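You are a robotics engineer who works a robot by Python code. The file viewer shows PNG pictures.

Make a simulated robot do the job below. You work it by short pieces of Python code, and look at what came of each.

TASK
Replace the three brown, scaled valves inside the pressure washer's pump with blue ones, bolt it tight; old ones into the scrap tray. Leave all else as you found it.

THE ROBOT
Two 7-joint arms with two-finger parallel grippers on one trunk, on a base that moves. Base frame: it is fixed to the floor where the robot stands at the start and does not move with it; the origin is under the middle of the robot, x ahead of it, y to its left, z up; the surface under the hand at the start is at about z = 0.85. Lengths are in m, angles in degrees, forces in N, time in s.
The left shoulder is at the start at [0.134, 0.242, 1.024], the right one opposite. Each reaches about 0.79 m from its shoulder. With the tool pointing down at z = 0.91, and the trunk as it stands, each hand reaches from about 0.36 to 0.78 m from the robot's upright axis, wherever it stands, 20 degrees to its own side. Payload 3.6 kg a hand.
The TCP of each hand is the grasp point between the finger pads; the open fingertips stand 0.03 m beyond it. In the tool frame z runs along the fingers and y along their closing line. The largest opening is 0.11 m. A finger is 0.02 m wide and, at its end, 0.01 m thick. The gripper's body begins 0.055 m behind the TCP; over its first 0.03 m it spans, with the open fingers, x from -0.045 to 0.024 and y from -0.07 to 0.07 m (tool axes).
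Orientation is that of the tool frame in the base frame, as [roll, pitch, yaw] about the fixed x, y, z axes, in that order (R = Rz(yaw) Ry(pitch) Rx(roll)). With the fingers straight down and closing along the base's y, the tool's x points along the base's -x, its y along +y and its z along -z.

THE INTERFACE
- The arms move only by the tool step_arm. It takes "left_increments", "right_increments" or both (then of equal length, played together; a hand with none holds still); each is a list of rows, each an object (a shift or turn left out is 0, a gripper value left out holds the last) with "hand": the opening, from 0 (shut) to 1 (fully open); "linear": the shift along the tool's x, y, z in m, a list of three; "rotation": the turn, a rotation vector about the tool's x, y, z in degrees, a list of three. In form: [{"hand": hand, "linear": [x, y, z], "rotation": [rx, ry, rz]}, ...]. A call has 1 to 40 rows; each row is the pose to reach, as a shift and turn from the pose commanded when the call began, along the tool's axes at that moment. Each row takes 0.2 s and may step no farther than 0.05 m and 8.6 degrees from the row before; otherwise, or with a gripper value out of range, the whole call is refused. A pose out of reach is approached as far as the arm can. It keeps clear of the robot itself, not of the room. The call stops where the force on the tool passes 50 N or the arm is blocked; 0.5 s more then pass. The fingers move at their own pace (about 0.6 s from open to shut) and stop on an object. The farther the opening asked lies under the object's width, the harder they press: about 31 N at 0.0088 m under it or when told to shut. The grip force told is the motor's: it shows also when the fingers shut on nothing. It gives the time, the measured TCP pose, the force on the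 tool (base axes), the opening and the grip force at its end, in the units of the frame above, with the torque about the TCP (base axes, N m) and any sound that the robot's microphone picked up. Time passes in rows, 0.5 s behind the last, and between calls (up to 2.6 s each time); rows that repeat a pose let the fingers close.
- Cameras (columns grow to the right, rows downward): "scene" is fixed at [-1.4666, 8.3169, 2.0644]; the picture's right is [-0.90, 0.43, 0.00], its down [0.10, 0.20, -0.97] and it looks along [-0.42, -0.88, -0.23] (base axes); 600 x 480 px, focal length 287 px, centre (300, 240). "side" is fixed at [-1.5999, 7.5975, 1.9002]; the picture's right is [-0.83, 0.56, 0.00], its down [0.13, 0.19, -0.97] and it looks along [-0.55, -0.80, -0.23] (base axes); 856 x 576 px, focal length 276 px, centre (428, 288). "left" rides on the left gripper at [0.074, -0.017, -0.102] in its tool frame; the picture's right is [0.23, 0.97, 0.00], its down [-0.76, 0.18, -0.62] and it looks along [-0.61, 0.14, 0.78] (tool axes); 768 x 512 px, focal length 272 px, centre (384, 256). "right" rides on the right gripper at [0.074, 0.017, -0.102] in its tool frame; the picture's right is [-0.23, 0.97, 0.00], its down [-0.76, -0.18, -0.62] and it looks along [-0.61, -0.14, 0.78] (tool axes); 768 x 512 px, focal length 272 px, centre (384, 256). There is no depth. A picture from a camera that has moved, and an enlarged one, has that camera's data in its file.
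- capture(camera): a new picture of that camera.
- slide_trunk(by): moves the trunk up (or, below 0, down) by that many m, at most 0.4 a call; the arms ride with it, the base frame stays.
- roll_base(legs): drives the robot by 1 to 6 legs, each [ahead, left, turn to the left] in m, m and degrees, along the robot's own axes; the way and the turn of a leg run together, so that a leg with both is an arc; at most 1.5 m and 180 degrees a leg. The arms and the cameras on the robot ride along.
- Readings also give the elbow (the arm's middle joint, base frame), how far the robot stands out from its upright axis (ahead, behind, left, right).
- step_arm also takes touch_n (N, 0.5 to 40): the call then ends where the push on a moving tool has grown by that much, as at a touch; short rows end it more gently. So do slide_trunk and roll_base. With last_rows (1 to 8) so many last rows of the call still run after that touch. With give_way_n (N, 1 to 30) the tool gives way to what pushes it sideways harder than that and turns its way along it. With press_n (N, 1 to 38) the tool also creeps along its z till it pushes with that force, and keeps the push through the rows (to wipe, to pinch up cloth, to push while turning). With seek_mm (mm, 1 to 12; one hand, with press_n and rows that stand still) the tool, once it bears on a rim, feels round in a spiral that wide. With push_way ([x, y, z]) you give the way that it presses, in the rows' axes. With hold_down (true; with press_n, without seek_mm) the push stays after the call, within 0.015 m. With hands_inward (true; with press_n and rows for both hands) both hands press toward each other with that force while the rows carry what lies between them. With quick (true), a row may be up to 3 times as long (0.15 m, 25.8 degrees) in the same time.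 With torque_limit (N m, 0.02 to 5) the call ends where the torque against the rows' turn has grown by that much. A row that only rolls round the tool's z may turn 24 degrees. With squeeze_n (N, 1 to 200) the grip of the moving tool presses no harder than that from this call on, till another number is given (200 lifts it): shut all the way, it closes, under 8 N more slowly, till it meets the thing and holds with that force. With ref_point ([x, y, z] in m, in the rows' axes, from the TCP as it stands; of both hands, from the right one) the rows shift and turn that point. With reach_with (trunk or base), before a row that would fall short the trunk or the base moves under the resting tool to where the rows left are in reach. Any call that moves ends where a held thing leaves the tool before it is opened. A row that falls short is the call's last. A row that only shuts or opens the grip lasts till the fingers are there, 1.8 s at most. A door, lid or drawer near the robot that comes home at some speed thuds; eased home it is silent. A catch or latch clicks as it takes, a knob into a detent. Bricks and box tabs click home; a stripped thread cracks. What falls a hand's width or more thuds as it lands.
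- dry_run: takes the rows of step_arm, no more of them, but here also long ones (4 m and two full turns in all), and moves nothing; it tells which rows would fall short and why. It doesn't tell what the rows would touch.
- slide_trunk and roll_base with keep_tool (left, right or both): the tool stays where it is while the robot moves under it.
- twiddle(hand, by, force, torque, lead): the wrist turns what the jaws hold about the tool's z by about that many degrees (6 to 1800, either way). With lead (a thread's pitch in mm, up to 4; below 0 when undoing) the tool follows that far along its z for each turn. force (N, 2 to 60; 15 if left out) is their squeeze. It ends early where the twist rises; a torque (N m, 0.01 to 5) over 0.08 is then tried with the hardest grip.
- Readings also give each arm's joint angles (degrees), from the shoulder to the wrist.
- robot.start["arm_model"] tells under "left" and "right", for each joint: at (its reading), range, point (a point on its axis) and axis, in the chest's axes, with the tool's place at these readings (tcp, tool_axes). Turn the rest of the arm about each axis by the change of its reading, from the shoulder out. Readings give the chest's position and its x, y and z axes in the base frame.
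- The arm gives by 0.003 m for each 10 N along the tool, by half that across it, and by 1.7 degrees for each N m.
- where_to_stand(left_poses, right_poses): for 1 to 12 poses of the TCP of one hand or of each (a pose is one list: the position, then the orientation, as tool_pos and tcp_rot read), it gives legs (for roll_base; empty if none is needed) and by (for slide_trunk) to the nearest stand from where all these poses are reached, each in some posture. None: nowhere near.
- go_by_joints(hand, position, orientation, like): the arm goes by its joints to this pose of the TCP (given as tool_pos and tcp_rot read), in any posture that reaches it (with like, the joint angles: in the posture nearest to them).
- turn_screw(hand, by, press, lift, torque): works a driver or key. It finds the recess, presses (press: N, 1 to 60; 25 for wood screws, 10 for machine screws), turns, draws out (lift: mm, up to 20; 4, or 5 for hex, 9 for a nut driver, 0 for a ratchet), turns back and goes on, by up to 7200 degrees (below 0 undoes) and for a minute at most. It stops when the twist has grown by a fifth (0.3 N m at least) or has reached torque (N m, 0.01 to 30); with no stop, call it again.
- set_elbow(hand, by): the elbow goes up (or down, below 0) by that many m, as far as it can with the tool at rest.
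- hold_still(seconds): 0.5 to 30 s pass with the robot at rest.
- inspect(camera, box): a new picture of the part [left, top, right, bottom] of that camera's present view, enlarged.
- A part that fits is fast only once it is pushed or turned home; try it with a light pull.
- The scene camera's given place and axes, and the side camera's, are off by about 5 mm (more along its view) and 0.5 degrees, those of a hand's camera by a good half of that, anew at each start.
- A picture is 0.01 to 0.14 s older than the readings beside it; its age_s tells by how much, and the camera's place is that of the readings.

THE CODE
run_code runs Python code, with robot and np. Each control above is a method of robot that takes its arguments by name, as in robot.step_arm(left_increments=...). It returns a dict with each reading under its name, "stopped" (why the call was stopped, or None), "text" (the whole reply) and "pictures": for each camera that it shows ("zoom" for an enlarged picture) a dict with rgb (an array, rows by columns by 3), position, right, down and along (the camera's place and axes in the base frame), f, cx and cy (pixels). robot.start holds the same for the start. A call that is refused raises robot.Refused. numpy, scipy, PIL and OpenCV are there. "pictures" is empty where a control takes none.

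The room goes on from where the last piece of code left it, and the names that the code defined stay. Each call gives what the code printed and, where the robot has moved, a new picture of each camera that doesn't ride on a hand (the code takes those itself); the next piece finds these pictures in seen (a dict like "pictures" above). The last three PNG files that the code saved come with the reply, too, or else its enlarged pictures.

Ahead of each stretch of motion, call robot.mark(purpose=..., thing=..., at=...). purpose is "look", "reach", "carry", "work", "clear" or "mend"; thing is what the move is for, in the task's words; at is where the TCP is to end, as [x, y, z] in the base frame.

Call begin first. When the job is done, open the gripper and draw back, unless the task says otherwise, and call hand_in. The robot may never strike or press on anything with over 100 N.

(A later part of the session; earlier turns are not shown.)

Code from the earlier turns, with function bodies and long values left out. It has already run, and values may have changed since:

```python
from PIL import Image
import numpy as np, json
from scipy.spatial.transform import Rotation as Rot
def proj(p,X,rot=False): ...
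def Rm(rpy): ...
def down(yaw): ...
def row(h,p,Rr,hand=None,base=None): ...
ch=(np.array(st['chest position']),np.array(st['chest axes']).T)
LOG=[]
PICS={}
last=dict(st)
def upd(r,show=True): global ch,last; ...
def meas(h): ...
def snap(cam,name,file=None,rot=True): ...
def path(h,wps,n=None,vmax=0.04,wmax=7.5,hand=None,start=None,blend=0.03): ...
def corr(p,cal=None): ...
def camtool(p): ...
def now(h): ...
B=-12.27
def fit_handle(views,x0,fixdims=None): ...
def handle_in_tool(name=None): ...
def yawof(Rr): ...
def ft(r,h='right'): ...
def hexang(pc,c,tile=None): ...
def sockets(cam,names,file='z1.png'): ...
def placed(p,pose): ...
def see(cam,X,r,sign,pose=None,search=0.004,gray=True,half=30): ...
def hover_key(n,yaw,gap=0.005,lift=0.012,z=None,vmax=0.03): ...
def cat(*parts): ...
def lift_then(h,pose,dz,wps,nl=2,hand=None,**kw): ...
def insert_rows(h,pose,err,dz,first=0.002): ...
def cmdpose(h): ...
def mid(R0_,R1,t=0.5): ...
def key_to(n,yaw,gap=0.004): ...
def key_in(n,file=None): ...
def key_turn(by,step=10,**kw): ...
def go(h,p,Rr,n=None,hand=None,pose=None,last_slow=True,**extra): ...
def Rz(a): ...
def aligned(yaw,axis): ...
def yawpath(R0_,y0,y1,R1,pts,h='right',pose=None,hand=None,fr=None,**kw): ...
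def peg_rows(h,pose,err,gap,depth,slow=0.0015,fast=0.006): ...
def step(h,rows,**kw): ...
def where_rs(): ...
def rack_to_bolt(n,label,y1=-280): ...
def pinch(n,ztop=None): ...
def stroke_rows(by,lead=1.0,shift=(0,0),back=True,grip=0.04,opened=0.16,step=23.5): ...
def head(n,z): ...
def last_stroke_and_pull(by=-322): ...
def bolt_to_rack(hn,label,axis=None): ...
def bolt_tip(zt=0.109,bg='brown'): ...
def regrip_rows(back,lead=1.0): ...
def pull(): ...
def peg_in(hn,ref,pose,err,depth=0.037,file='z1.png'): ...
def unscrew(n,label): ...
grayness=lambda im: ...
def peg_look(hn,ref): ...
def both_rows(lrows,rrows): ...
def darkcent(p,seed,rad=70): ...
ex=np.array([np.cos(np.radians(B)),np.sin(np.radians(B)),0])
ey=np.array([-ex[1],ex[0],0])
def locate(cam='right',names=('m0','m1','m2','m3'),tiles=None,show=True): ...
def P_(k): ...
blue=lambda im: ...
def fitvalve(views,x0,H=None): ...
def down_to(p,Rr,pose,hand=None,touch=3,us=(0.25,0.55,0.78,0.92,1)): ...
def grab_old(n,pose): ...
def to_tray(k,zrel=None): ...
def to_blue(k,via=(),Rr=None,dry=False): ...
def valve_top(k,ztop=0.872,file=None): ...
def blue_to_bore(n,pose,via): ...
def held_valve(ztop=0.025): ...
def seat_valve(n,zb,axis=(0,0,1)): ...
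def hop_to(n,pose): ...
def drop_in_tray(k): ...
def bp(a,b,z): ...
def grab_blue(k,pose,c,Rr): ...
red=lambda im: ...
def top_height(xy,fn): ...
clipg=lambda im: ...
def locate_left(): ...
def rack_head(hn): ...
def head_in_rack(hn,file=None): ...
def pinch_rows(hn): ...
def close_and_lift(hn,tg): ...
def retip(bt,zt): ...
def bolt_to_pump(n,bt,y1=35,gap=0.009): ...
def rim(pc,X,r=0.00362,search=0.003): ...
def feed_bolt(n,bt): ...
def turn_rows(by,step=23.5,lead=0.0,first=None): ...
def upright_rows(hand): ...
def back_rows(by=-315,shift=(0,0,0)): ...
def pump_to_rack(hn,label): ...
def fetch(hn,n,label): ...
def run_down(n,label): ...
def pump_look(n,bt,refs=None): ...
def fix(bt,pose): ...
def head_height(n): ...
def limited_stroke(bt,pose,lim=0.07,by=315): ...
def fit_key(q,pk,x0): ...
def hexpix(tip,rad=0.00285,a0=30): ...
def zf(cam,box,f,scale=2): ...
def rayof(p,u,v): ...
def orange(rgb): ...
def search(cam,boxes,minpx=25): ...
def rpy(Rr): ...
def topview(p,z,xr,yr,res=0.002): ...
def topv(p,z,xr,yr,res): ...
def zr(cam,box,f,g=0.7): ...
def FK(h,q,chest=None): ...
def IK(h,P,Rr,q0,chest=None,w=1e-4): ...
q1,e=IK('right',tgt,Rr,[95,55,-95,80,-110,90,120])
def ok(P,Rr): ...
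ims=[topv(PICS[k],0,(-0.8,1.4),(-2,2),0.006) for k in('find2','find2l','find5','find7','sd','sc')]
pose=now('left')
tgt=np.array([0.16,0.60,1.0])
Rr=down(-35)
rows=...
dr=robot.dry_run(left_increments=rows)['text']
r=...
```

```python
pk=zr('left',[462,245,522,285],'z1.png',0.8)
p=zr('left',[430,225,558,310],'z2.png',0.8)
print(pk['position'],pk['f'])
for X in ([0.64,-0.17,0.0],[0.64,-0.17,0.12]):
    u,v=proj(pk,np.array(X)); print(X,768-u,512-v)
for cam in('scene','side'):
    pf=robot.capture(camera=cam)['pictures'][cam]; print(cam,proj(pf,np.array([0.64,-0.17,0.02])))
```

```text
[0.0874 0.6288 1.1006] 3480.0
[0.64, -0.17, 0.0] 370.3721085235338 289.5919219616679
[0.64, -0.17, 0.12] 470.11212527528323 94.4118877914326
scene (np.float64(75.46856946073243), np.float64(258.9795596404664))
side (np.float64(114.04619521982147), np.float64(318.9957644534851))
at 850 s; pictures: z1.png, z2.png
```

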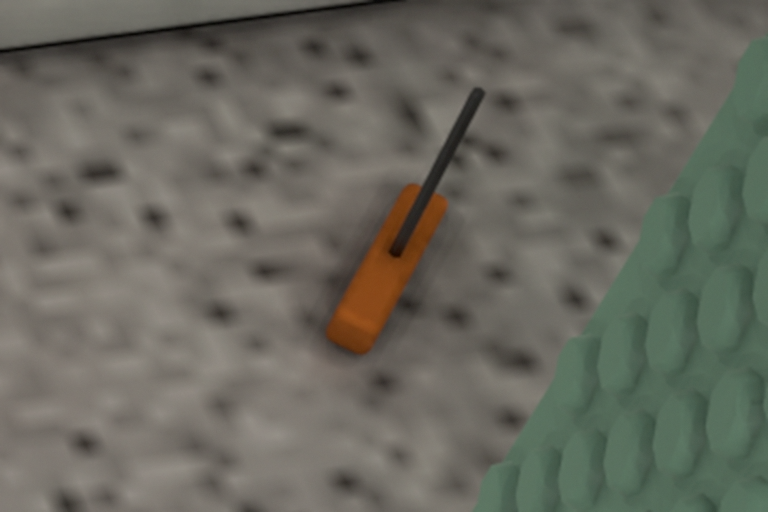

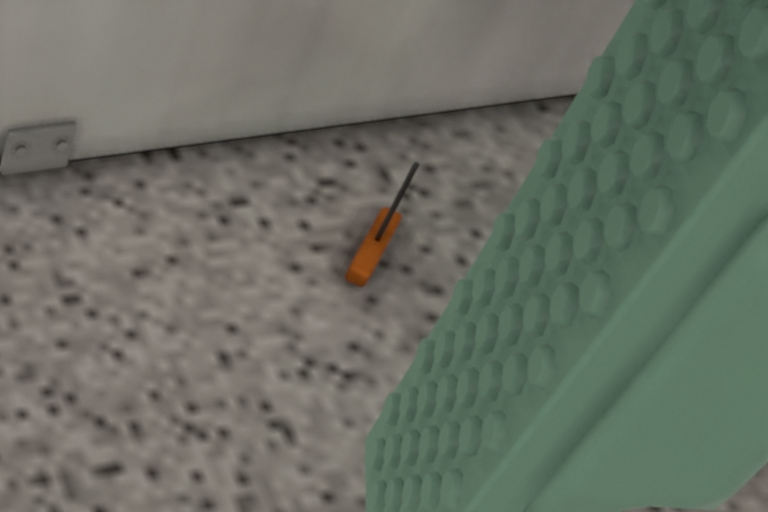

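```python
pc=corr(pk)
def hitz(pc,u,v,z,rot=True):
    H_,W_=np.asarray(pc['rgb']).shape[:2]
    o,d=rayof(pc,W_-u if rot else u,H_-v if rot else v); return o+d*(z-o[2])/d[2]
for z in (0.016,0.018,0.02): print(z,'shaft foot',hitz(pc,396,254,z))
foot=hitz(pc,396,254,0.018)
for z in (0.11,0.115,0.118,0.12): print(z,'tip',hitz(pc,479,92,z))
a=hitz(pc,357,318,0.018); b=hitz(pc,429,193,0.018); print('ends',a,b,np.linalg.norm(a-b),np.degrees(np.arctan2(*(a-b)[[1,0]])))
print('key ex,ey',foot@ex,foot@ey)
# max reach
from scipy.optimize import minimize
for h in('left','right'):
    rg=np.array(robot.start['arm_model'][h]['range'])
    def f(q):
        T,Rt,pts=FK(h,q); return -np.linalg.norm(T-pts[1])
    s=minimize(f,[30,20,0,5,0,5,0],bounds=rg); print(h,-s.fun,np.round(s.x))
    T,Rt,pts=FK(h,s.x); print(np.linalg.norm(np.diff(pts,axis=0),axis=1))
print(sorted({(round(l['chest position'][2],2),round(l['chest position'][0]-l['robot x, y, heading'][0],3),round(np.degrees(np.arcsin(l['chest axes'][2][0])),1)) for l in LOG if 'chest position' in l})[::6])
# bench edge from find9 and find4
pf=corr(PICS['find9'])
for (u,v) in ((324,208),(400,202)): P=hitz(pf,u,v,0.85); print('edge',P,P@ex,P@ey)
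pf=corr(PICS['find4'])
for (u,v) in ((114,454),(160,357),(543,447),(500,310)): P=hitz(pf,u,v,0.85); print('edge',P,P@ex,P@ey)
Image.fromarray(topview(corr(PICS['R30']),0.86,(0.28,0.62),(-0.66,-0.32),0.0004)).save('z1.png')
Image.fromarray(topview(corr(PICS['find2']),0.86,(0.28,0.62),(-0.66,-0.32),0.0004)).save('z2.png')
```

```text
0.016 shaft foot [ 0.6366 -0.1757  0.016 ]
0.018 shaft foot [ 0.6356 -0.1742  0.018 ]
0.02 shaft foot [ 0.6346 -0.1727  0.02  ]
0.11 tip [ 0.6394 -0.1792  0.11  ]
0.115 tip [ 0.6366 -0.1751  0.115 ]
0.118 tip [ 0.6349 -0.1727  0.118 ]
0.12 tip [ 0.6338 -0.171   0.12  ]
ends [ 0.6157 -0.1418  0.018 ] [ 0.6556 -0.2045  0.018 ] 0.07428769685814428 122.50752379127154
key ex,ey 0.6580807102465626 -0.035167505644637644
left 0.7929019994503443 [30. 20.  0. 11.  0. -7.  0.]
[0.0681 0.0937 0.2203 0.0967 0.1958 0.055 ]
right 0.792818983638014 [32. 21.  1. 11. -1. -7. -1.]
[0.0681 0.0936 0.2204 0.0966 0.1958 0.055 ]
[(1.17, 0.057, np.float64(9.1)), (1.18, 0.055, np.float64(8.8)), (1.18, 0.057, np.float64(8.9)), (1.32, 0.018, np.float64(3.0)), (1.32, 0.019, np.float64(3.3))]
edge [0.3799 0.6005 0.85  ] 0.24362247035476725 0.6674804186111446
edge [0.3524 0.4995 0.85  ] 0.23816557803996222 0.5629658516992156
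edge [ 0.1886 -0.315   0.85  ] 0.25118835674075946 -0.26771481827434973
edge [ 0.2096 -0.2077  0.85  ] 0.248976831982871 -0.15839851856851714
edge [ 0.6686 -0.4194  0.85  ] 0.7424561233948769 -0.26775353719787
edge [ 0.7048 -0.249   0.85  ] 0.7416060740973804 -0.09357867797935998
at 850 s; pictures: z1.png, z2.png
```

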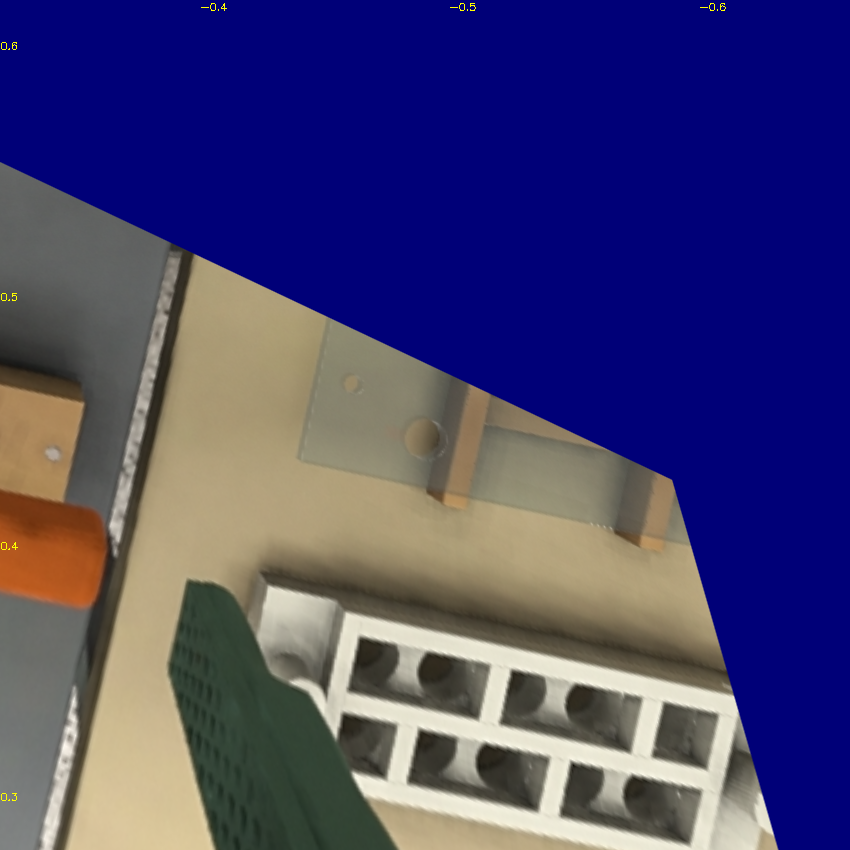

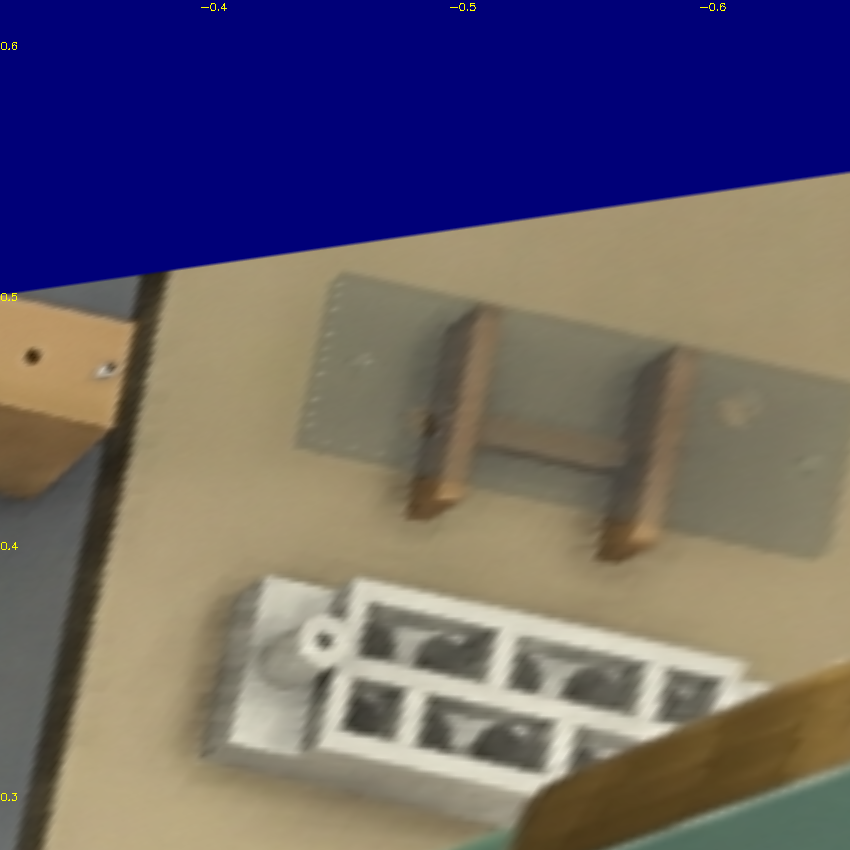

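```python
KEY=np.array([0.635,-0.1735,0.118])
def chest_at(ax,head,z=0.886,pitch=32):
    Rz=Rot.from_euler('z',head,degrees=True).as_matrix(); Rc=Rz@Rot.from_euler('y',-pitch,degrees=True).as_matrix()
    return np.r_[ax,0]+Rz@np.array([0.36*np.sin(np.radians(pitch)),0,z]),Rc
print(ch[1]); print(chest_at([0,0],0,1.32,3.1))
print({(tuple(np.round(l['robot x, y, heading'],2)[:2]),round(l['chest position'][2],2)) for l in LOG if 'chest position' in l})
for l in LOG[-1:]: print(l['text'])
```

```text
[[ 0.9985 -0.0044  0.055 ]
 [ 0.0043  1.      0.0003]
 [-0.055   0.      0.9985]]
(array([0.0195, 0.    , 1.32  ]), array([[ 0.9985,  0.    , -0.0541],
       [ 0.    ,  1.    ,  0.    ],
       [ 0.0541,  0.    ,  0.9985]]))
{((np.float64(-0.32), np.float64(0.1)), 1.32), ((np.float64(0.02), np.float64(0.1)), 1.32), ((np.float64(0.01), np.float64(0.1)), 1.32), ((np.float64(0.02), np.float64(0.1)), 1.18), ((np.float64(0.02), np.float64(0.1)), 1.31), ((np.float64(-0.0), np.float64(-0.0)), 1.18), ((np.float64(0.02), np.float64(0.1)), 1.33), ((np.float64(0.02), np.float64(0.1)), 1.17)}
clock: 850.5
left_tool_pos: [0.1588, 0.6005, 0.9992]
left_tcp_rot: [179.8, 0.3, 145.0]
left_contact_force: [-0.3, 0.7, 0.0]
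left_wrist_torque: [0.0, 0.0, 0.01]
left_grip_width: 0.11
left_grip_force: 0.0
left_joint angles: [-14.4, 127.1, -58.0, 129.9, -120.3, 10.7, -171.1]
left_elbow: [0.1172, 0.6046, 1.4741]
right_tool_pos: [0.5993, -0.1201, 1.2005]
right_tcp_rot: [-179.9, 32.0, -102.2]
right_contact_force: [-0.2, -0.1, 0.6]
right_wrist_torque: [-0.02, -0.01, 0.01]
right_grip_width: 0.0
right_grip_force: 24.3
right_joint angles: [93.7, 40.4, -82.4, 66.9, -95.2, 92.3, 100.1]
right_elbow: [0.3052, -0.3202, 1.3216]
left joints allow a turn about the tool's z of: [50.0, -360.0]
trunk travel left (down, up): [-0.434, 0.329]
robot x, y, heading: [0.0141, 0.1021, 0.1]
stands out: [0.64, 0.285, 0.577, 0.489]
chest position: [0.0326, 0.1013, 1.3202]
chest axes: [[0.9985, 0.0043, -0.055], [-0.0044, 1.0, 0.0], [0.055, 0.0003, 0.9985]]
stops so far: 1, the hardest at 69 N
at 850 s; pictures: none, as the robot has not moved
```

```python
def chest_at(ax,head,z=0.886,pitch=32):
    Rz=Rot.from_euler('z',head,degrees=True).as_matrix(); Rc=Rz@Rot.from_euler('y',pitch,degrees=True).as_matrix()
    return np.r_[ax,0]+Rz@np.array([0.36*np.sin(np.radians(pitch)),0,z]),Rc
ez=np.array([0,0,1.]); print(ex,ey)
def toolR(beta,camside):   # fingers along the plate, pointing away from the robot and beta below level; camera toward camside*ey
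    z=ex*np.cos(np.radians(beta))-ez*np.sin(np.radians(beta)); x=camside*ey; return np.c_[x,np.cross(z,x),z]
def clearance(pts):
    # distance of upper arm axis from the bench's front face (ex=0.25, z 0.818..0.85)
    S,E=pts[1],pts[3]; P=S+np.linspace(0,1,30)[:,None]*(E-S)
    return np.min(np.hypot(np.maximum(0.25-P@ex,0),P[:,2]-np.clip(P[:,2],0.818,0.85)))
print(robot.start['arm_model']['left']['range'])
rng=np.random.default_rng(0)
for Sx in (0.13,0.15):
  for beta in (40,45):
    for cs in (1,-1):
        head=B-90; ax=(ex*(Sx-0.242)+ey*(KEY@ey+0.207))[:2]; C=chest_at(ax,head)
        Rr=toolR(beta,cs); hole=KEY-[0,0,0.02]; P=hole-Rr[:,2]*0.168
        sols=[]
        for t in range(12):
            rg=np.array(robot.start['arm_model']['left']['range']); q0=rng.uniform(rg[:,0],rg[:,1]); q0[:2]=[30,30]; q0[3]=20
            q,e=IK('left',P,Rr,q0,C,w=1e-5)
            sols.append((round(e*1e3,1),np.round(q).tolist(),round(clearance(FK('left',q,C)[2]),3)))
        sols.sort(); pts=FK('left',q,C)[2]; W=P-Rr[:,2]*0.19
        print(Sx,beta,cs,'S',np.round([pts[1]@ex,pts[1]@ey,pts[1][2]],3),'SW %.3f'%np.linalg.norm(W-pts[1]))
        for s_ in sols[:4]: print('    ',s_)
```

```text
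[ 0.9772 -0.2125  0.    ] [0.2125 0.9772 0.    ]
[[-66.0, 170.0], [-23.0, 147.0], [-147.0, 147.0], [2.0, 144.0], [-164.0, 164.0], [-164.0, 164.0], [-172.0, 172.0]]
0.13 40 1 S [ 0.13  -0.035  0.876] SW 0.604
     (np.float64(0.6), [27.0, 22.0, 30.0, 11.0, 68.0, 27.0, -110.0], np.float64(0.085))
     (np.float64(0.6), [27.0, 28.0, -37.0, 11.0, -34.0, -34.0, 89.0], np.float64(0.085))
     (np.float64(0.6), [27.0, 28.0, -31.0, 11.0, -39.0, -33.0, 88.0], np.float64(0.085))
     (np.float64(0.6), [28.0, 21.0, 52.0, 11.0, -125.0, -24.0, 86.0], np.float64(0.085))
0.13 40 -1 S [ 0.13  -0.035  0.876] SW 0.604
     (np.float64(0.5), [26.0, 24.0, 10.0, 11.0, 88.0, 29.0, 69.0], np.float64(0.085))
     (np.float64(0.5), [26.0, 25.0, -1.0, 11.0, 97.0, 30.0, 69.0], np.float64(0.085))
     (np.float64(0.5), [26.0, 26.0, -15.0, 11.0, 111.0, 32.0, 70.0], np.float64(0.085))
     (np.float64(0.5), [28.0, 21.0, 44.0, 11.0, 52.0, 25.0, 72.0], np.float64(0.085))
0.13 45 1 S [ 0.13  -0.035  0.876] SW 0.592
     (np.float64(0.0), [14.0, 28.0, 2.0, 33.0, -36.0, -30.0, 55.0], np.float64(0.077))
     (np.float64(0.0), [18.0, 38.0, -38.0, 33.0, -14.0, -37.0, 77.0], np.float64(0.065))
     (np.float64(0.0), [21.0, 16.0, 50.0, 33.0, -67.0, -15.0, 26.0], np.float64(0.093))
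     (np.float64(0.0), [21.0, 40.0, -50.0, 33.0, -8.0, -38.0, 82.0], np.float64(0.063))
0.13 45 -1 S [ 0.13  -0.035  0.876] SW 0.592
     (np.float64(0.0), [16.0, 21.0, 28.0, 33.0, 117.0, 22.0, 28.0], np.float64(0.087))
     (np.float64(0.0), [16.0, 22.0, 23.0, 33.0, 119.0, 24.0, 30.0], np.float64(0.085))
     (np.float64(0.0), [16.0, 36.0, -27.0, 33.0, 142.0, 35.0, 53.0], np.float64(0.068))
     (np.float64(0.0), [17.0, 20.0, 33.0, 33.0, 114.0, 21.0, 26.0], np.float64(0.088))
0.15 40 1 S [ 0.15  -0.035  0.876] SW 0.595
     (np.float64(0.0), [17.0, 20.0, 16.0, 29.0, 101.0, 33.0, -131.0], np.float64(0.072))
     (np.float64(0.0), [21.0, 13.0, 45.0, 29.0, -94.0, -23.0, 61.0], np.float64(0.079))
     (np.float64(0.0), [28.0, 10.0, 76.0, 29.0, 29.0, 15.0, -112.0], np.float64(0.082))
     (np.float64(0.0), [29.0, 9.0, 80.0, 29.0, 20.0, 14.0, -107.0], np.float64(0.083))
0.15 40 -1 S [ 0.15  -0.035  0.876] SW 0.595
     (np.float64(0.0), [17.0, 26.0, -10.0, 29.0, 119.0, 40.0, 53.0], np.float64(0.065))
     (np.float64(0.0), [19.0, 16.0, 33.0, 29.0, 86.0, 27.0, 48.0], np.float64(0.076))
     (np.float64(0.0), [22.0, 12.0, 51.0, 29.0, 68.0, 21.0, 51.0], np.float64(0.08))
     (np.float64(0.0), [24.0, 11.0, 60.0, 29.0, 56.0, 19.0, 55.0], np.float64(0.081))
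0.15 45 1 S [ 0.15  -0.035  0.876] SW 0.583
     (np.float64(0.0), [10.0, 27.0, 2.0, 40.0, -31.0, -35.0, 54.0], np.float64(0.062))
     (np.float64(0.0), [12.0, 21.0, 20.0, 40.0, 123.0, 29.0, -153.0], np.float64(0.07))
     (np.float64(0.0), [12.0, 35.0, -22.0, 41.0, 140.0, 41.0, -133.0], np.float64(0.052))
     (np.float64(0.0), [25.0, 8.0, 70.0, 40.0, -63.0, -9.0, -1.0], np.float64(0.085))
0.15 45 -1 S [ 0.15  -0.035  0.876] SW 0.583
     (np.float64(0.0), [11.0, 31.0, -9.0, 41.0, 135.0, 38.0, 41.0], np.float64(0.057))
     (np.float64(0.0), [17.0, 41.0, -48.0, 41.0, -6.0, -45.0, -97.0], np.float64(0.044))
     (np.float64(0.0), [17.0, 41.0, -45.0, 41.0, 150.0, 44.0, 58.0], np.float64(0.045))
     (np.float64(0.0), [22.0, 9.0, 62.0, 41.0, -62.0, -13.0, -172.0], np.float64(0.084))
at 850 s; pictures: none, as the robot has not moved
```

```python
PLc=np.array([0.455,-0.545,0.863])
hov=PLc+[0,0,0.085]; RPL=down(B+90)
robot.mark(purpose='mend',thing='borrow the clear plate to hook the dropped hex key',at=hov.tolist())
r=upd(robot.slide_trunk(by=-0.15),False); print(r['right_tool_pos'],r['left_tool_pos'],r['chest position'],r.get('stopped'))
pose=now('right')
rows=path('right',[(np.array([0.5,-0.42,1.02]),mid(pose[1],RPL,0.8)),(hov,RPL)],start=pose,hand=0.88,blend=0.06)
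dr=robot.dry_run(right_increments=rows)['text']; print(len(rows),dr)
if dr.startswith('every'):
    r=step('right',rows); print(r['right_joint angles'])
    snap('right','PL1','r.png')
    Image.fromarray(topview(corr(PICS['PL1']),0.863,(0.33,0.58),(-0.68,-0.40),0.0003)).save('z1.png')
```

```text
[0.5984, -0.1197, 1.0521] [0.1583, 0.5999, 0.8509] [0.0704, 0.1016, 1.1712] None
14 every row is in reach
z 0.9445 yaw 77.8 F [-0.2, 0.2, 0.7] T [-0.01, 0.0, 0.0] q7 53 w 0.0974   | off mm [ 2.7 -0.1 -3.4] deg [0.3  0.29 0.09]
[94.8, 76.9, -90.7, 60.1, -120.2, 102.9, 53.4]
at 856 s; pictures: scene, side, r.png, z1.png
```

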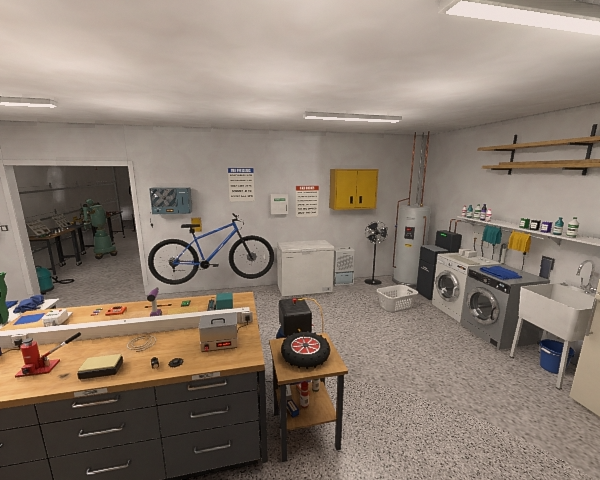

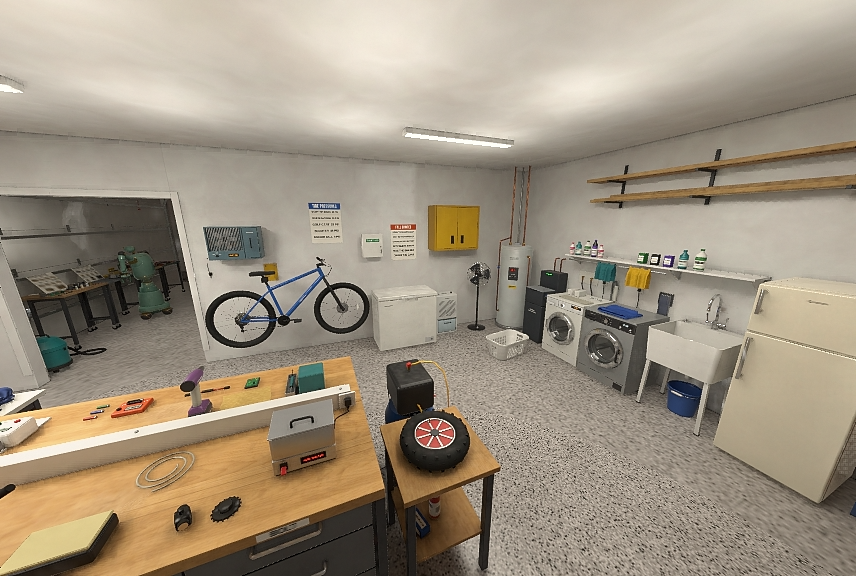

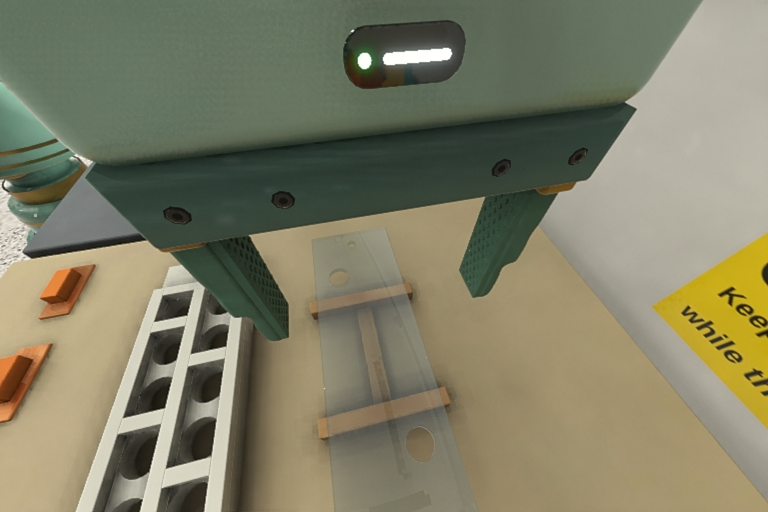

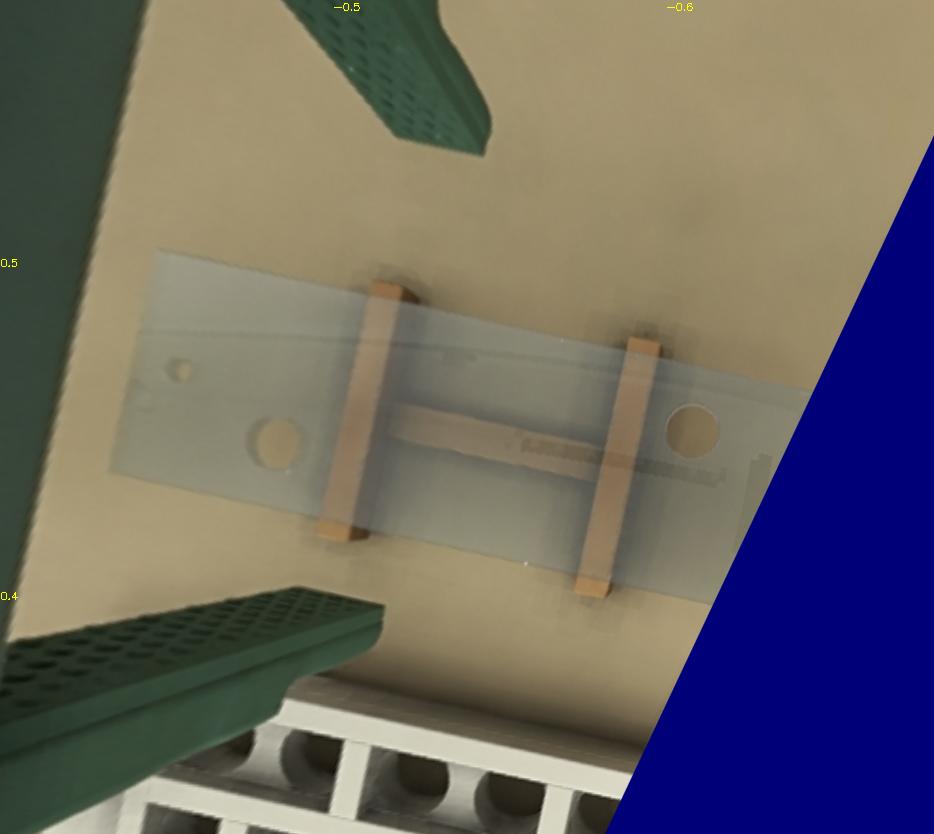

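```python
PICS['PL1a']=zr('right',[300,220,420,300],'z1.png',0.9)
PICS['PL1b']=zr('right',[360,380,480,470],'z2.png',0.9)
ims=[]
for z in (0.858,0.862,0.866,0.870):
    a=topview(corr(PICS['R30']),z,(0.42,0.50),(-0.52,-0.42),0.0003); b=topview(corr(PICS['PL1']),z,(0.42,0.50),(-0.52,-0.42),0.0003)
    ims.append(np.vstack([a,b]))
Image.fromarray(np.hstack(ims)).save('z3.png')
```

```text
at 856 s; pictures: z1.png, z2.png, z3.png
```

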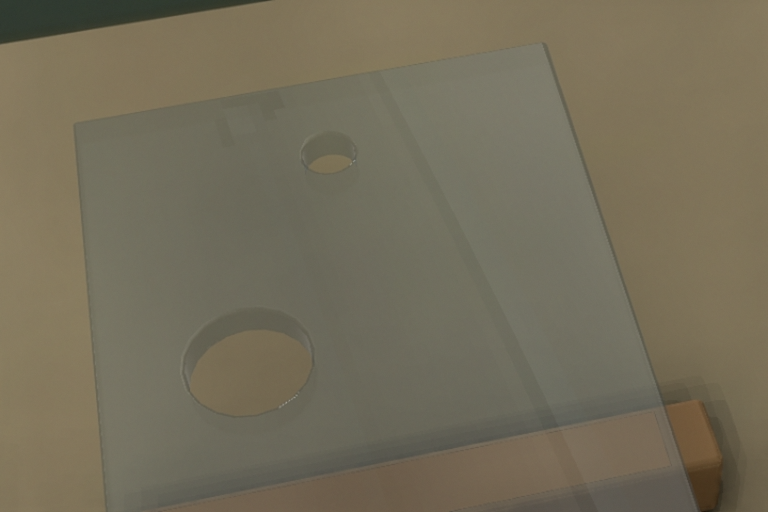

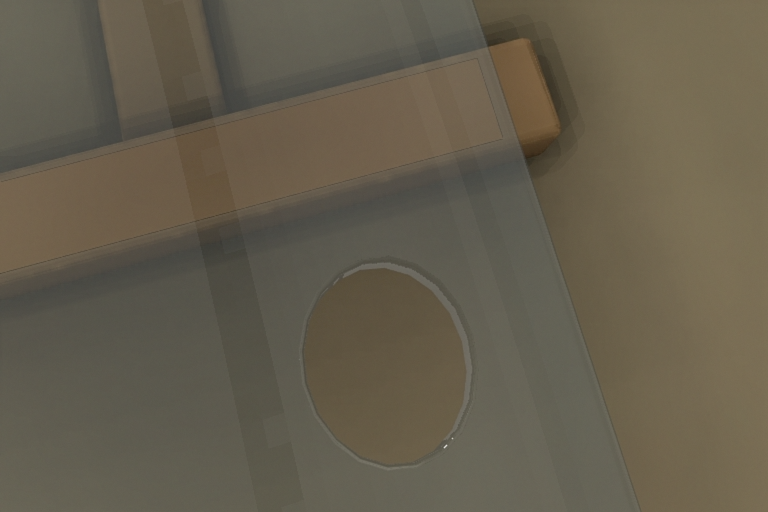

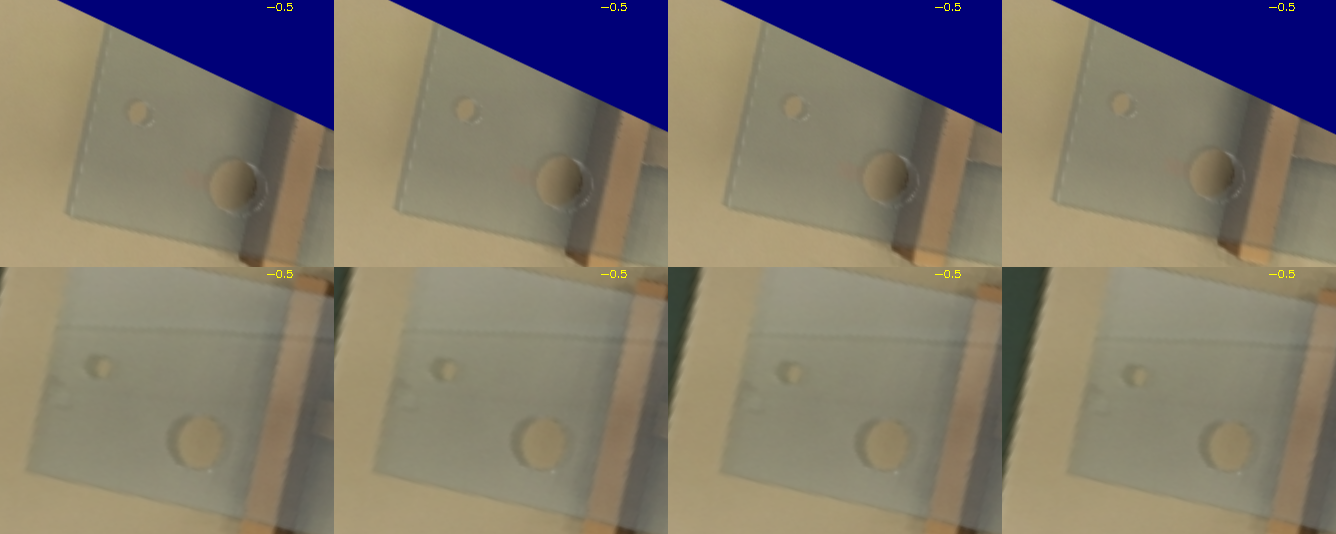

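```python
pa=corr(PICS['PL1a']); pb=corr(PICS['PL1b']); ZP=0.868
cA=hitz(pa,74,123,ZP); cB=hitz(pa,544,43,ZP); print('corners',cA,cB,np.linalg.norm(cA-cB))
def circ(pc,pts,z):
    P=np.array([hitz(pc,u,v,z)[:2] for u,v in pts]); A=np.c_[2*P,np.ones(len(P))]; s=np.linalg.lstsq(A,(P**2).sum(1),rcond=None)[0]; return s[:2],np.sqrt(s[2]+s[:2]@s[:2])
h1,r1=circ(pa,[(180,372),(255,307),(314,355),(238,417),(205,322),(290,403)],ZP); print('hole left',h1,r1)
h2,r2=circ(pb,[(301,358),(380,261),(472,372),(395,469),(440,287),(327,437)],ZP); print('hole right',h2,r2)
h3,r3=circ(pa,[(300,155),(330,131),(358,152),(330,174)],ZP); print('small',h3,r3)
e1=hitz(pb,475,0,ZP); e2=hitz(pb,638,511,ZP); d=cB-e2; print('edge azimuth',np.degrees(np.arctan2(d[1],d[0])))
PLC=np.r_[0.5*(h1+h2),0.866]; ua=d/np.linalg.norm(d); va=np.cross(ua,ez); print('centre',PLC,'half length',(0.5*(cA+cB)-PLC)@ua,'holes',(np.r_[h1,0.866]-PLC)@ua,(np.r_[h1,0.866]-PLC)@va, 'side',(cA-PLC)@va,(cB-PLC)@va)
# rail height -> bench top check
print(hitz(pb,560,128,0.864),hitz(pb,545,150,0.85))
```

```text
corners [ 0.4379 -0.4363  0.868 ] [ 0.5032 -0.4506  0.868 ] 0.0668526764857908
hole left [ 0.4464 -0.4845] 0.008346087528427163
hole right [ 0.45   -0.6074] 0.00817379452714751
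small [ 0.4679 -0.4567] 0.003932041928877494
edge azimuth 77.73176605657528
centre [ 0.4482 -0.5459  0.866 ] half length 0.1049462884809854 holes 0.05963316092012118 -0.014804677037505615 side -0.033314261824413265 0.03353829278640885
[ 0.4772 -0.5975  0.864 ] [ 0.4781 -0.5976  0.85  ]
at 856 s; pictures: none, as the robot has not moved
```

```python
pose=(np.array(last['right_tool_pos']),Rm(last['right_tcp_rot'])); pose=now('right')
# plate place was measured with the same camera pose; express the hand by that camera too
tc,Rc=camtool(PICS['PL1']); print(pose[0],tc)
pose=(tc,Rc); G=np.r_[PLC[:2],0.8855]
robot.mark(purpose='mend',thing='borrow the clear plate to hook the dropped hex key',at=G.tolist())
r=down_to(G,RPL,pose,hand=0.78,touch=3)
p=snap('right','PL2','r.png'); print(camtool(p)[0])
Image.fromarray(topview(corr(PICS['PL2']),0.868,(0.38,0.52),(-0.64,-0.44),0.0003)).save('z1.png')
```

```text
[ 0.4577 -0.5451  0.9446] [ 0.4574 -0.5436  0.9448]
z 0.8857 yaw 77.7 F [0.1, 0.6, -0.3] T [0.02, -0.03, -0.01] q7 58 w 0.0863   | off mm [-1.2  0.3  0. ] deg [ 0.15 -0.24  0.01]
[ 0.4471 -0.546   0.8851]
at 859 s; pictures: scene, side, r.png, z1.png
```

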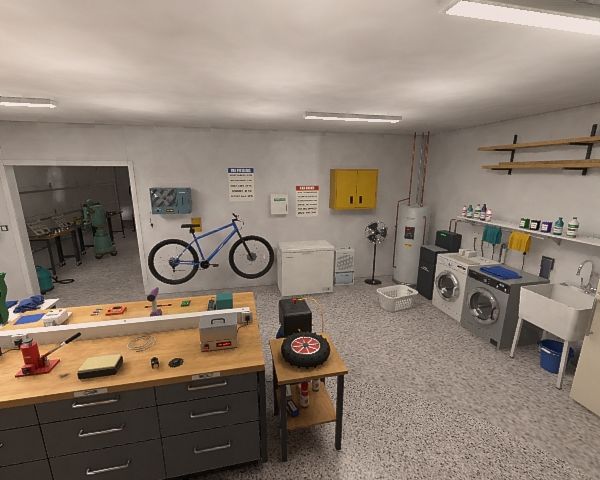

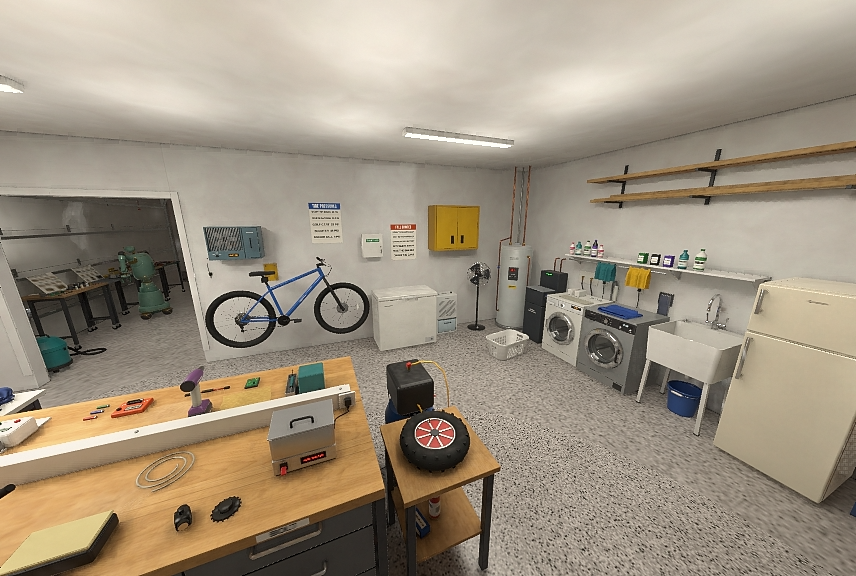

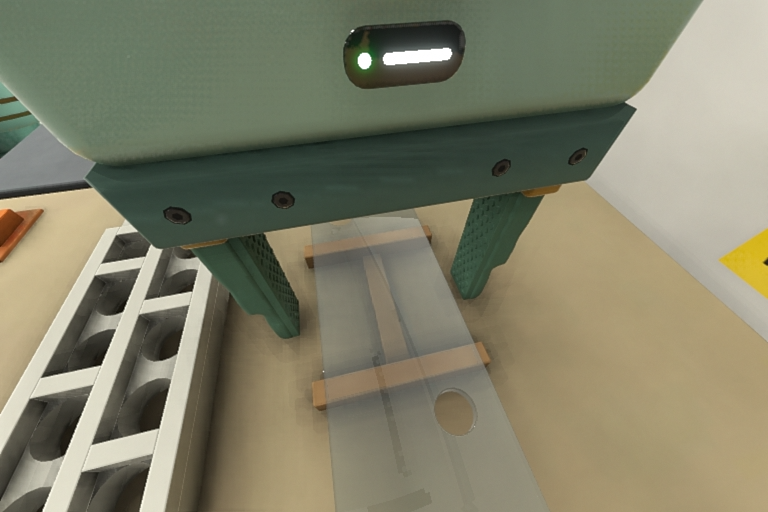

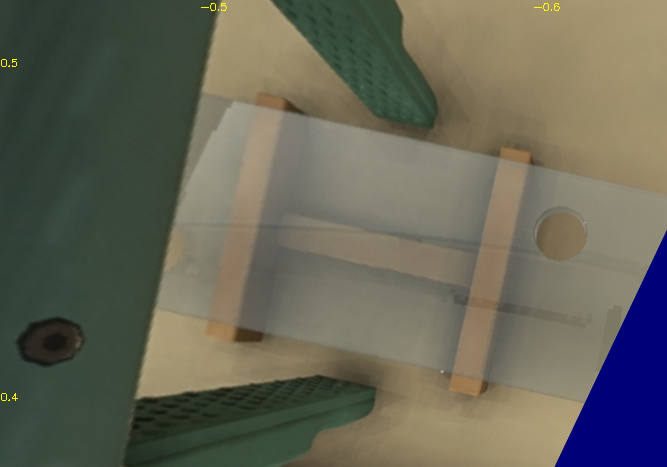

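```python
pose=now('right'); T,R0_=pose
r=step('right',[row('right',T+ex*0.001,R0_,0.0,base=pose)]*4,squeeze_n=20)
PLGRIP=dict(pose=now('right'),base=list(last['robot x, y, heading']),q=last['right_joint angles']); snap('right','PL3')
pose=now('right'); T,R0_=pose
r=step('right',[row('right',T+[0,0,z],R0_,base=pose) for z in (0.002,0.005,0.009,0.014,0.02)],touch_n=5)
snap('right','PL4','r.png')
```

```text
z 0.8850 yaw 77.7 F [0.3, 0.9, 0.0] T [0.01, -0.03, 0.0] q7 58 w 0.0675   | off mm [1.3 0.1 0.1] deg [-0.45  0.27  0.04]
z 0.9057 yaw 77.8 F [-0.3, 0.2, -1.0] T [0.01, 0.01, -0.01] q7 57 w 0.0675   | off mm [-0.9 -0.7  0.5] deg [-0.03 -0.01  0.06]
at 862 s; pictures: scene, side, r.png
```

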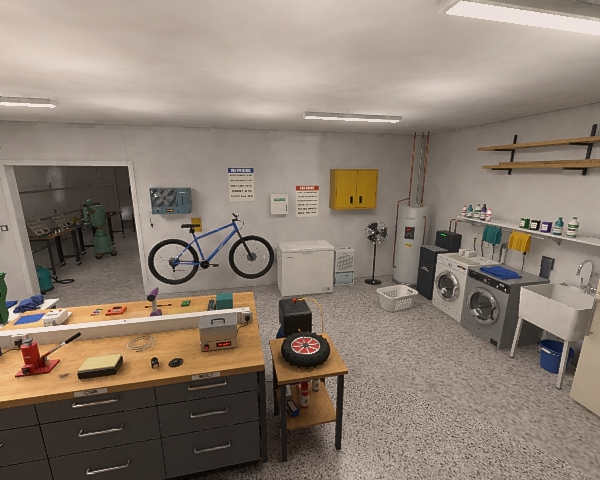

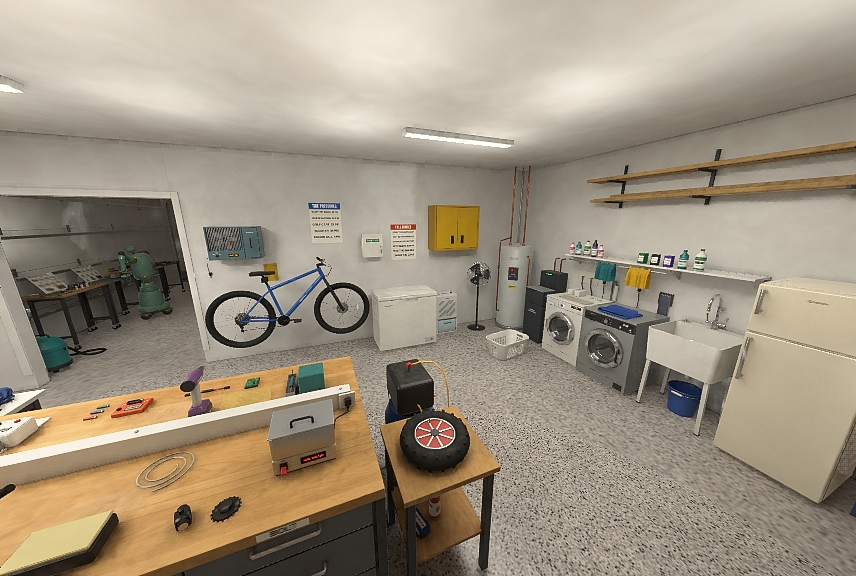

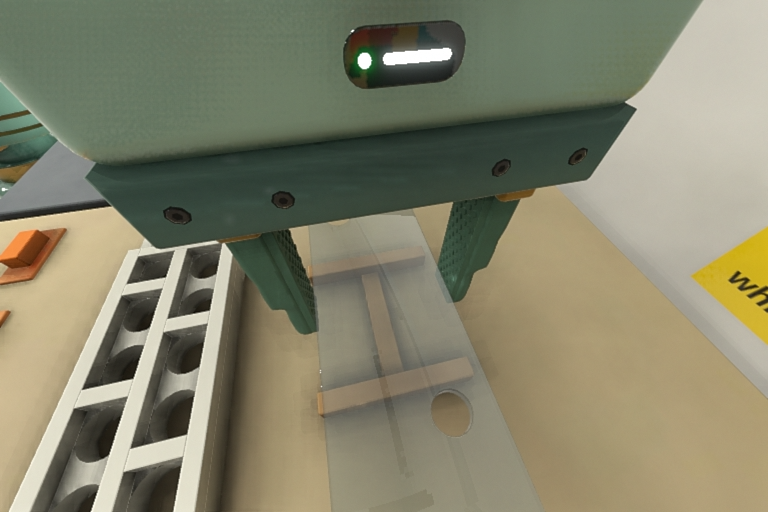

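```python
def Rb(beta,head=0.0):  # left tool in the robot's axes: beta=45 points left-down, 90 down, 180 to the right; camera forward
    b=np.radians(beta); z=np.array([0,np.cos(b),-np.sin(b)]); x=np.array([1.,0,0]); return Rot.from_euler('z',head,degrees=True).as_matrix()@np.c_[x,np.cross(z,x),z]
C0=chest_at([0,0],0)
way=[((0.207,0.651,0.217),45),((0.23,0.55,0.27),80),((0.30,0.42,0.36),105),((0.45,0.25,0.55),140),((0.52,0.08,0.72),180)]
rg=np.array(robot.start['arm_model']['left']['range'])
def follow(q,way,C,n=8):
    out=[]
    for i in range(len(way)-1):
        for u in np.linspace(0,1,n+1)[1:]:
            P=np.array(way[i][0])*(1-u)+np.array(way[i+1][0])*u; b=way[i][1]*(1-u)+way[i+1][1]*u
            q,e=IK('left',P,Rb(b),q,C,w=3e-4); out.append((q,e))
    return out
for q0 in ([16,22,23,33,119,24,30],[17,41,-48,41,-6,-45,-97],[22,9,62,41,-62,-13,-172],[18,38,-38,33,-14,-37,-103],[20,40,-80,33,20,-35,-100],[20,30,-120,33,60,-30,-100],[20,30,-120,33,-110,30,80]):
    q,e=IK('left',np.array(way[0][0]),Rb(45),q0,C0,w=1e-5); o=follow(q,way,C0)
    print('start',np.round(q),'e %.1f'%(e*1e3),'max e %.1f'%(1e3*max(e for q,e in o)),'max step %.0f'%np.abs(np.diff([q for q,e in o],axis=0)).max())
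    for k in (7,15,23,31): print('      ',np.round(o[k][0]),np.round(FK('left',o[k][0],C0)[2][3],2))
```

```text
start [ 16.  22.  23.  33. 119.  24.  30.] e 0.0 max e 70.7 max step 90
       [  32.   -4.   86.   79.  157.   76. -107.] [0.21 0.25 0.56]
       [  25.  -12.   66.  105.  138.  133. -114.] [0.18 0.2  0.57]
       [ 23.   3.  25. 123. 164. 164. -68.] [0.19 0.27 0.56]
       [ 45. -23.  14. 128. 164. 164. -38.] [0.3  0.13 0.6 ]
start [ 20.  40. -49.  33.  -8. -38. -98.] e 0.0 max e 0.1 max step 11
       [  14.   69.  -60.   79.   29.  -24. -118.] [0.18 0.52 0.74]
       [  28.   83.  -69.  105.   75.  -22. -151.] [0.21 0.55 0.81]
       [  47.   81.  -52.  120.  132.  -49. -162.] [0.24 0.55 0.81]
       [  60.   53.  -45.  120.  150.  -46. -158.] [0.32 0.48 0.7 ]
start [  23.   14.   61.   33.  -73.  -11. -160.] e 0.0 max e 0.3 max step 19
       [ -12.   41.    4.   79.   49.  -46. -172.] [0.07 0.45 0.69]
       [ -18.   52.    5.  105.   81.  -61. -164.] [0.08 0.49 0.73]
       [  15.   62.   -7.  120.  123.  -75. -145.] [0.19 0.51 0.72]
       [  44.   35.  -20.  120.  134.  -68. -134.] [0.29 0.41 0.63]
start [  18.   38.  -38.   33.  -14.  -37. -103.] e 0.0 max e 0.1 max step 11
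       [   7.   67.  -50.   79.   34.  -25. -126.] [0.16 0.52 0.74]
       [  18.   82.  -57.  105.   76.  -23. -153.] [0.21 0.55 0.81]
       [  38.   79.  -42.  120.  131.  -52. -160.] [0.24 0.54 0.8 ]
       [  55.   50.  -39.  120.  146.  -50. -152.] [0.31 0.47 0.69]
start [ 28.  43. -77.  33.   5. -40. -85.] e 0.0 max e 0.1 max step 14
       [  30.   71.  -84.   79.   18.  -21. -100.] [0.21 0.53 0.75]
       [  56.   83.  -99.  105.   72.  -18. -148.] [0.23 0.55 0.81]
       [  74.   82.  -81.  120.  136.  -45. -167.] [0.26 0.55 0.83]
       [  71.   58.  -61.  120.  163.  -40. -172.] [0.34 0.49 0.74]
start [  40.   42. -119.   33.   23.  -39.  -68.] e 0.0 max e 0.5 max step 30
       [  54.   69. -117.   79.    1.  -20.  -71.] [0.25 0.52 0.75]
       [  98.   78. -147.  105.   54.   -9. -128.] [0.27 0.54 0.82]
       [  99.   82. -108.  120.  140.  -41. -172.] [0.27 0.55 0.84]
       [  71.   58.  -61.  120.  163.  -40. -172.] [0.34 0.49 0.74]
start [  47.   37. -146.   33. -164.   36.  106.] e 0.0 max e 25.8 max step 97
       [ -10.   54.  -14.   79. -152.   36.    6.] [0.1  0.49 0.71]
       [ -16.   68.  -10.  105. -121.   42.   -2.] [0.14 0.53 0.77]
       [ 17.  66. -12. 120. -94.  69.  -6.] [0.2  0.52 0.74]
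       [ 43.  35. -20. 120. -84.  68.   9.] [0.29 0.41 0.62]
at 862 s; pictures: none, as the robot has not moved
```

```python
def Rb(beta,psi=0.0,cs=-1,head=0.0):
    b=np.radians(beta); z=np.array([0,np.cos(b),-np.sin(b)]); x=np.array([-cs*1.,0,0]); return Rot.from_euler('z',head+psi,degrees=True).as_matrix()@np.c_[x,np.cross(z,x),z]
def follow(q,way,C,cs,n=8):
    out=[]
    for i in range(len(way)-1):
        for u in np.linspace(0,1,n+1)[1:]:
            P=np.array(way[i][0])*(1-u)+np.array(way[i+1][0])*u; b=way[i][1]*(1-u)+way[i+1][1]*u; ps=way[i][2]*(1-u)+way[i+1][2]*u
            q,e=IK('left',P,Rb(b,ps,cs),q,C,w=3e-4); out.append((q,e))
    return out
for psi in (30,55):
  way=[((0.207,0.651,0.217),45,0),((0.23,0.55,0.24),75,0),((0.28,0.42,0.28),105,0),((0.48,0.3,0.48),135,psi*0.7),((0.62,0.12,0.78),180,psi)]
  for cs in (-1,1):
    for q0 in ([16,22,23,33,119,24,30],[20,40,-49,33,-8,-38,-98],[20,30,-10,33,-160,36,30],[22,9,62,41,-62,-13,-172]):
        q0=np.array(q0,float)
        if cs==1: q0[6]=(q0[6]+360)%360-180
        q,e=IK('left',np.array(way[0][0]),Rb(45,0,cs),q0,C0,w=1e-5); o=follow(q,way,C0,cs); Q=np.array([q for q,e in o])
        print('psi',psi,'cs',cs,'start',np.round(q),'max e %.1f'%(1e3*max(e for q,e in o)),'step %.0f'%np.abs(np.diff(Q,axis=0)).max(),'margin %.0f'%min((Q-rg[:,0]).min(),(rg[:,1]-Q).min()),'end',np.round(Q[-1]),'mid',np.round(Q[15]))
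```

```text
psi 30 cs -1 start [ 16.  22.  23.  33. 119.  24.  30.] max e 38.9 step 77 margin 0 end [ 65. -23.  32. 121. 164. 162. -31.] mid [  33.  -12.   78.   87.  144.  109. -113.]
psi 30 cs -1 start [ 20.  40. -49.  33.  -8. -38. -98.] max e 0.2 step 14 margin 0 end [  80.   63.  -60.  124.  128.   -6. -145.] mid [  36.   70.  -82.   87.   83.  -14. -166.]
psi 30 cs -1 start [  32.   28. -113.    2. -164.   22.   86.] max e 155.5 step 111 margin 0 end [  97.   65.  -80.  124. -124.   -6.  111.] mid [  44.   33. -116.    2. -147.  -78.  124.]
psi 30 cs -1 start [  23.   14.   61.   33.  -73.  -11. -160.] max e 0.5 step 18 margin 0 end [  56.   49.  -29.  124.   99.  -29. -113.] mid [   3.   61.  -33.   87.   82.  -34. -172.]
psi 30 cs 1 start [  16.   22.   23.   33.  119.   24. -150.] max e 129.3 step 12 margin 0 end [  59.  -23.   14.  134.  164.  139. -172.] mid [ -10.   29.   -7.  101.  164.   65. -172.]
psi 30 cs 1 start [ 20.  40. -49.  33.  -8. -38.  82.] max e 0.2 step 14 margin 20 end [ 81.  63. -61. 124. 133.  -5.  30.] mid [ 36.  70. -81.  87.  83. -14.  14.]
psi 30 cs 1 start [  32.   28. -113.    2. -164.   22.  -94.] max e 196.9 step 43 margin 0 end [ 105.    9.  -93.    2. -119. -134.   32.] mid [  44.   33. -116.    2. -146.  -78.  -56.]
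psi 30 cs 1 start [ 23.  14.  60.  33. -74. -11.  20.] max e 0.3 step 18 margin 20 end [ 47.   6.   5. 124.  99. -85.  77.] mid [ -0.  14.  27.  87.  67. -87. -10.]
psi 55 cs -1 start [ 16.  22.  23.  33. 119.  24.  30.] max e 49.0 step 77 margin 0 end [ 45. -23.   0. 142. 164. 104.  28.] mid [  33.  -12.   78.   87.  144.  109. -113.]
psi 55 cs -1 start [ 20.  40. -49.  33.  -8. -38. -98.] max e 0.5 step 26 margin 4 end [ 45.  32. -21. 137.  35. -47. -60.] mid [  36.   70.  -82.   87.   83.  -14. -166.]
psi 55 cs -1 start [  32.   28. -113.    2. -164.   22.   86.] max e 194.7 step 133 margin 0 end [ 132.   56. -125.  137.  -19.  -60.   44.] mid [  44.   33. -116.    2. -147.  -78.  124.]
psi 55 cs -1 start [  23.   14.   61.   33.  -73.  -11. -160.] max e 0.5 step 18 margin 0 end [ 41.  22. -15. 137.  44. -53. -73.] mid [   3.   61.  -33.   87.   82.  -34. -172.]
psi 55 cs 1 start [  16.   22.   23.   33.  119.   24. -150.] max e 118.2 step 19 margin 0 end [  45.  -23.    0.  142.  164.  104. -152.] mid [ -10.   29.   -7.  101.  164.   65. -172.]
psi 55 cs 1 start [ 20.  40. -49.  33.  -8. -38.  82.] max e 0.5 step 26 margin 6 end [ 45.  32. -21. 137.  35. -47. 120.] mid [ 36.  70. -81.  87.  83. -14.  14.]
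psi 55 cs 1 start [  32.   28. -113.    2. -164.   22.  -94.] max e 248.7 step 43 margin 0 end [  97.    7.  -86.    2. -117. -118.    4.] mid [  44.   33. -116.    2. -146.  -78.  -56.]
psi 55 cs 1 start [ 23.  14.  60.  33. -74. -11.  20.] max e 0.3 step 18 margin 6 end [ 38. -15.   5. 137.  63. -82.  78.] mid [ -0.  14.  27.  87.  67. -87. -10.]
at 862 s; pictures: none, as the robot has not moved
```

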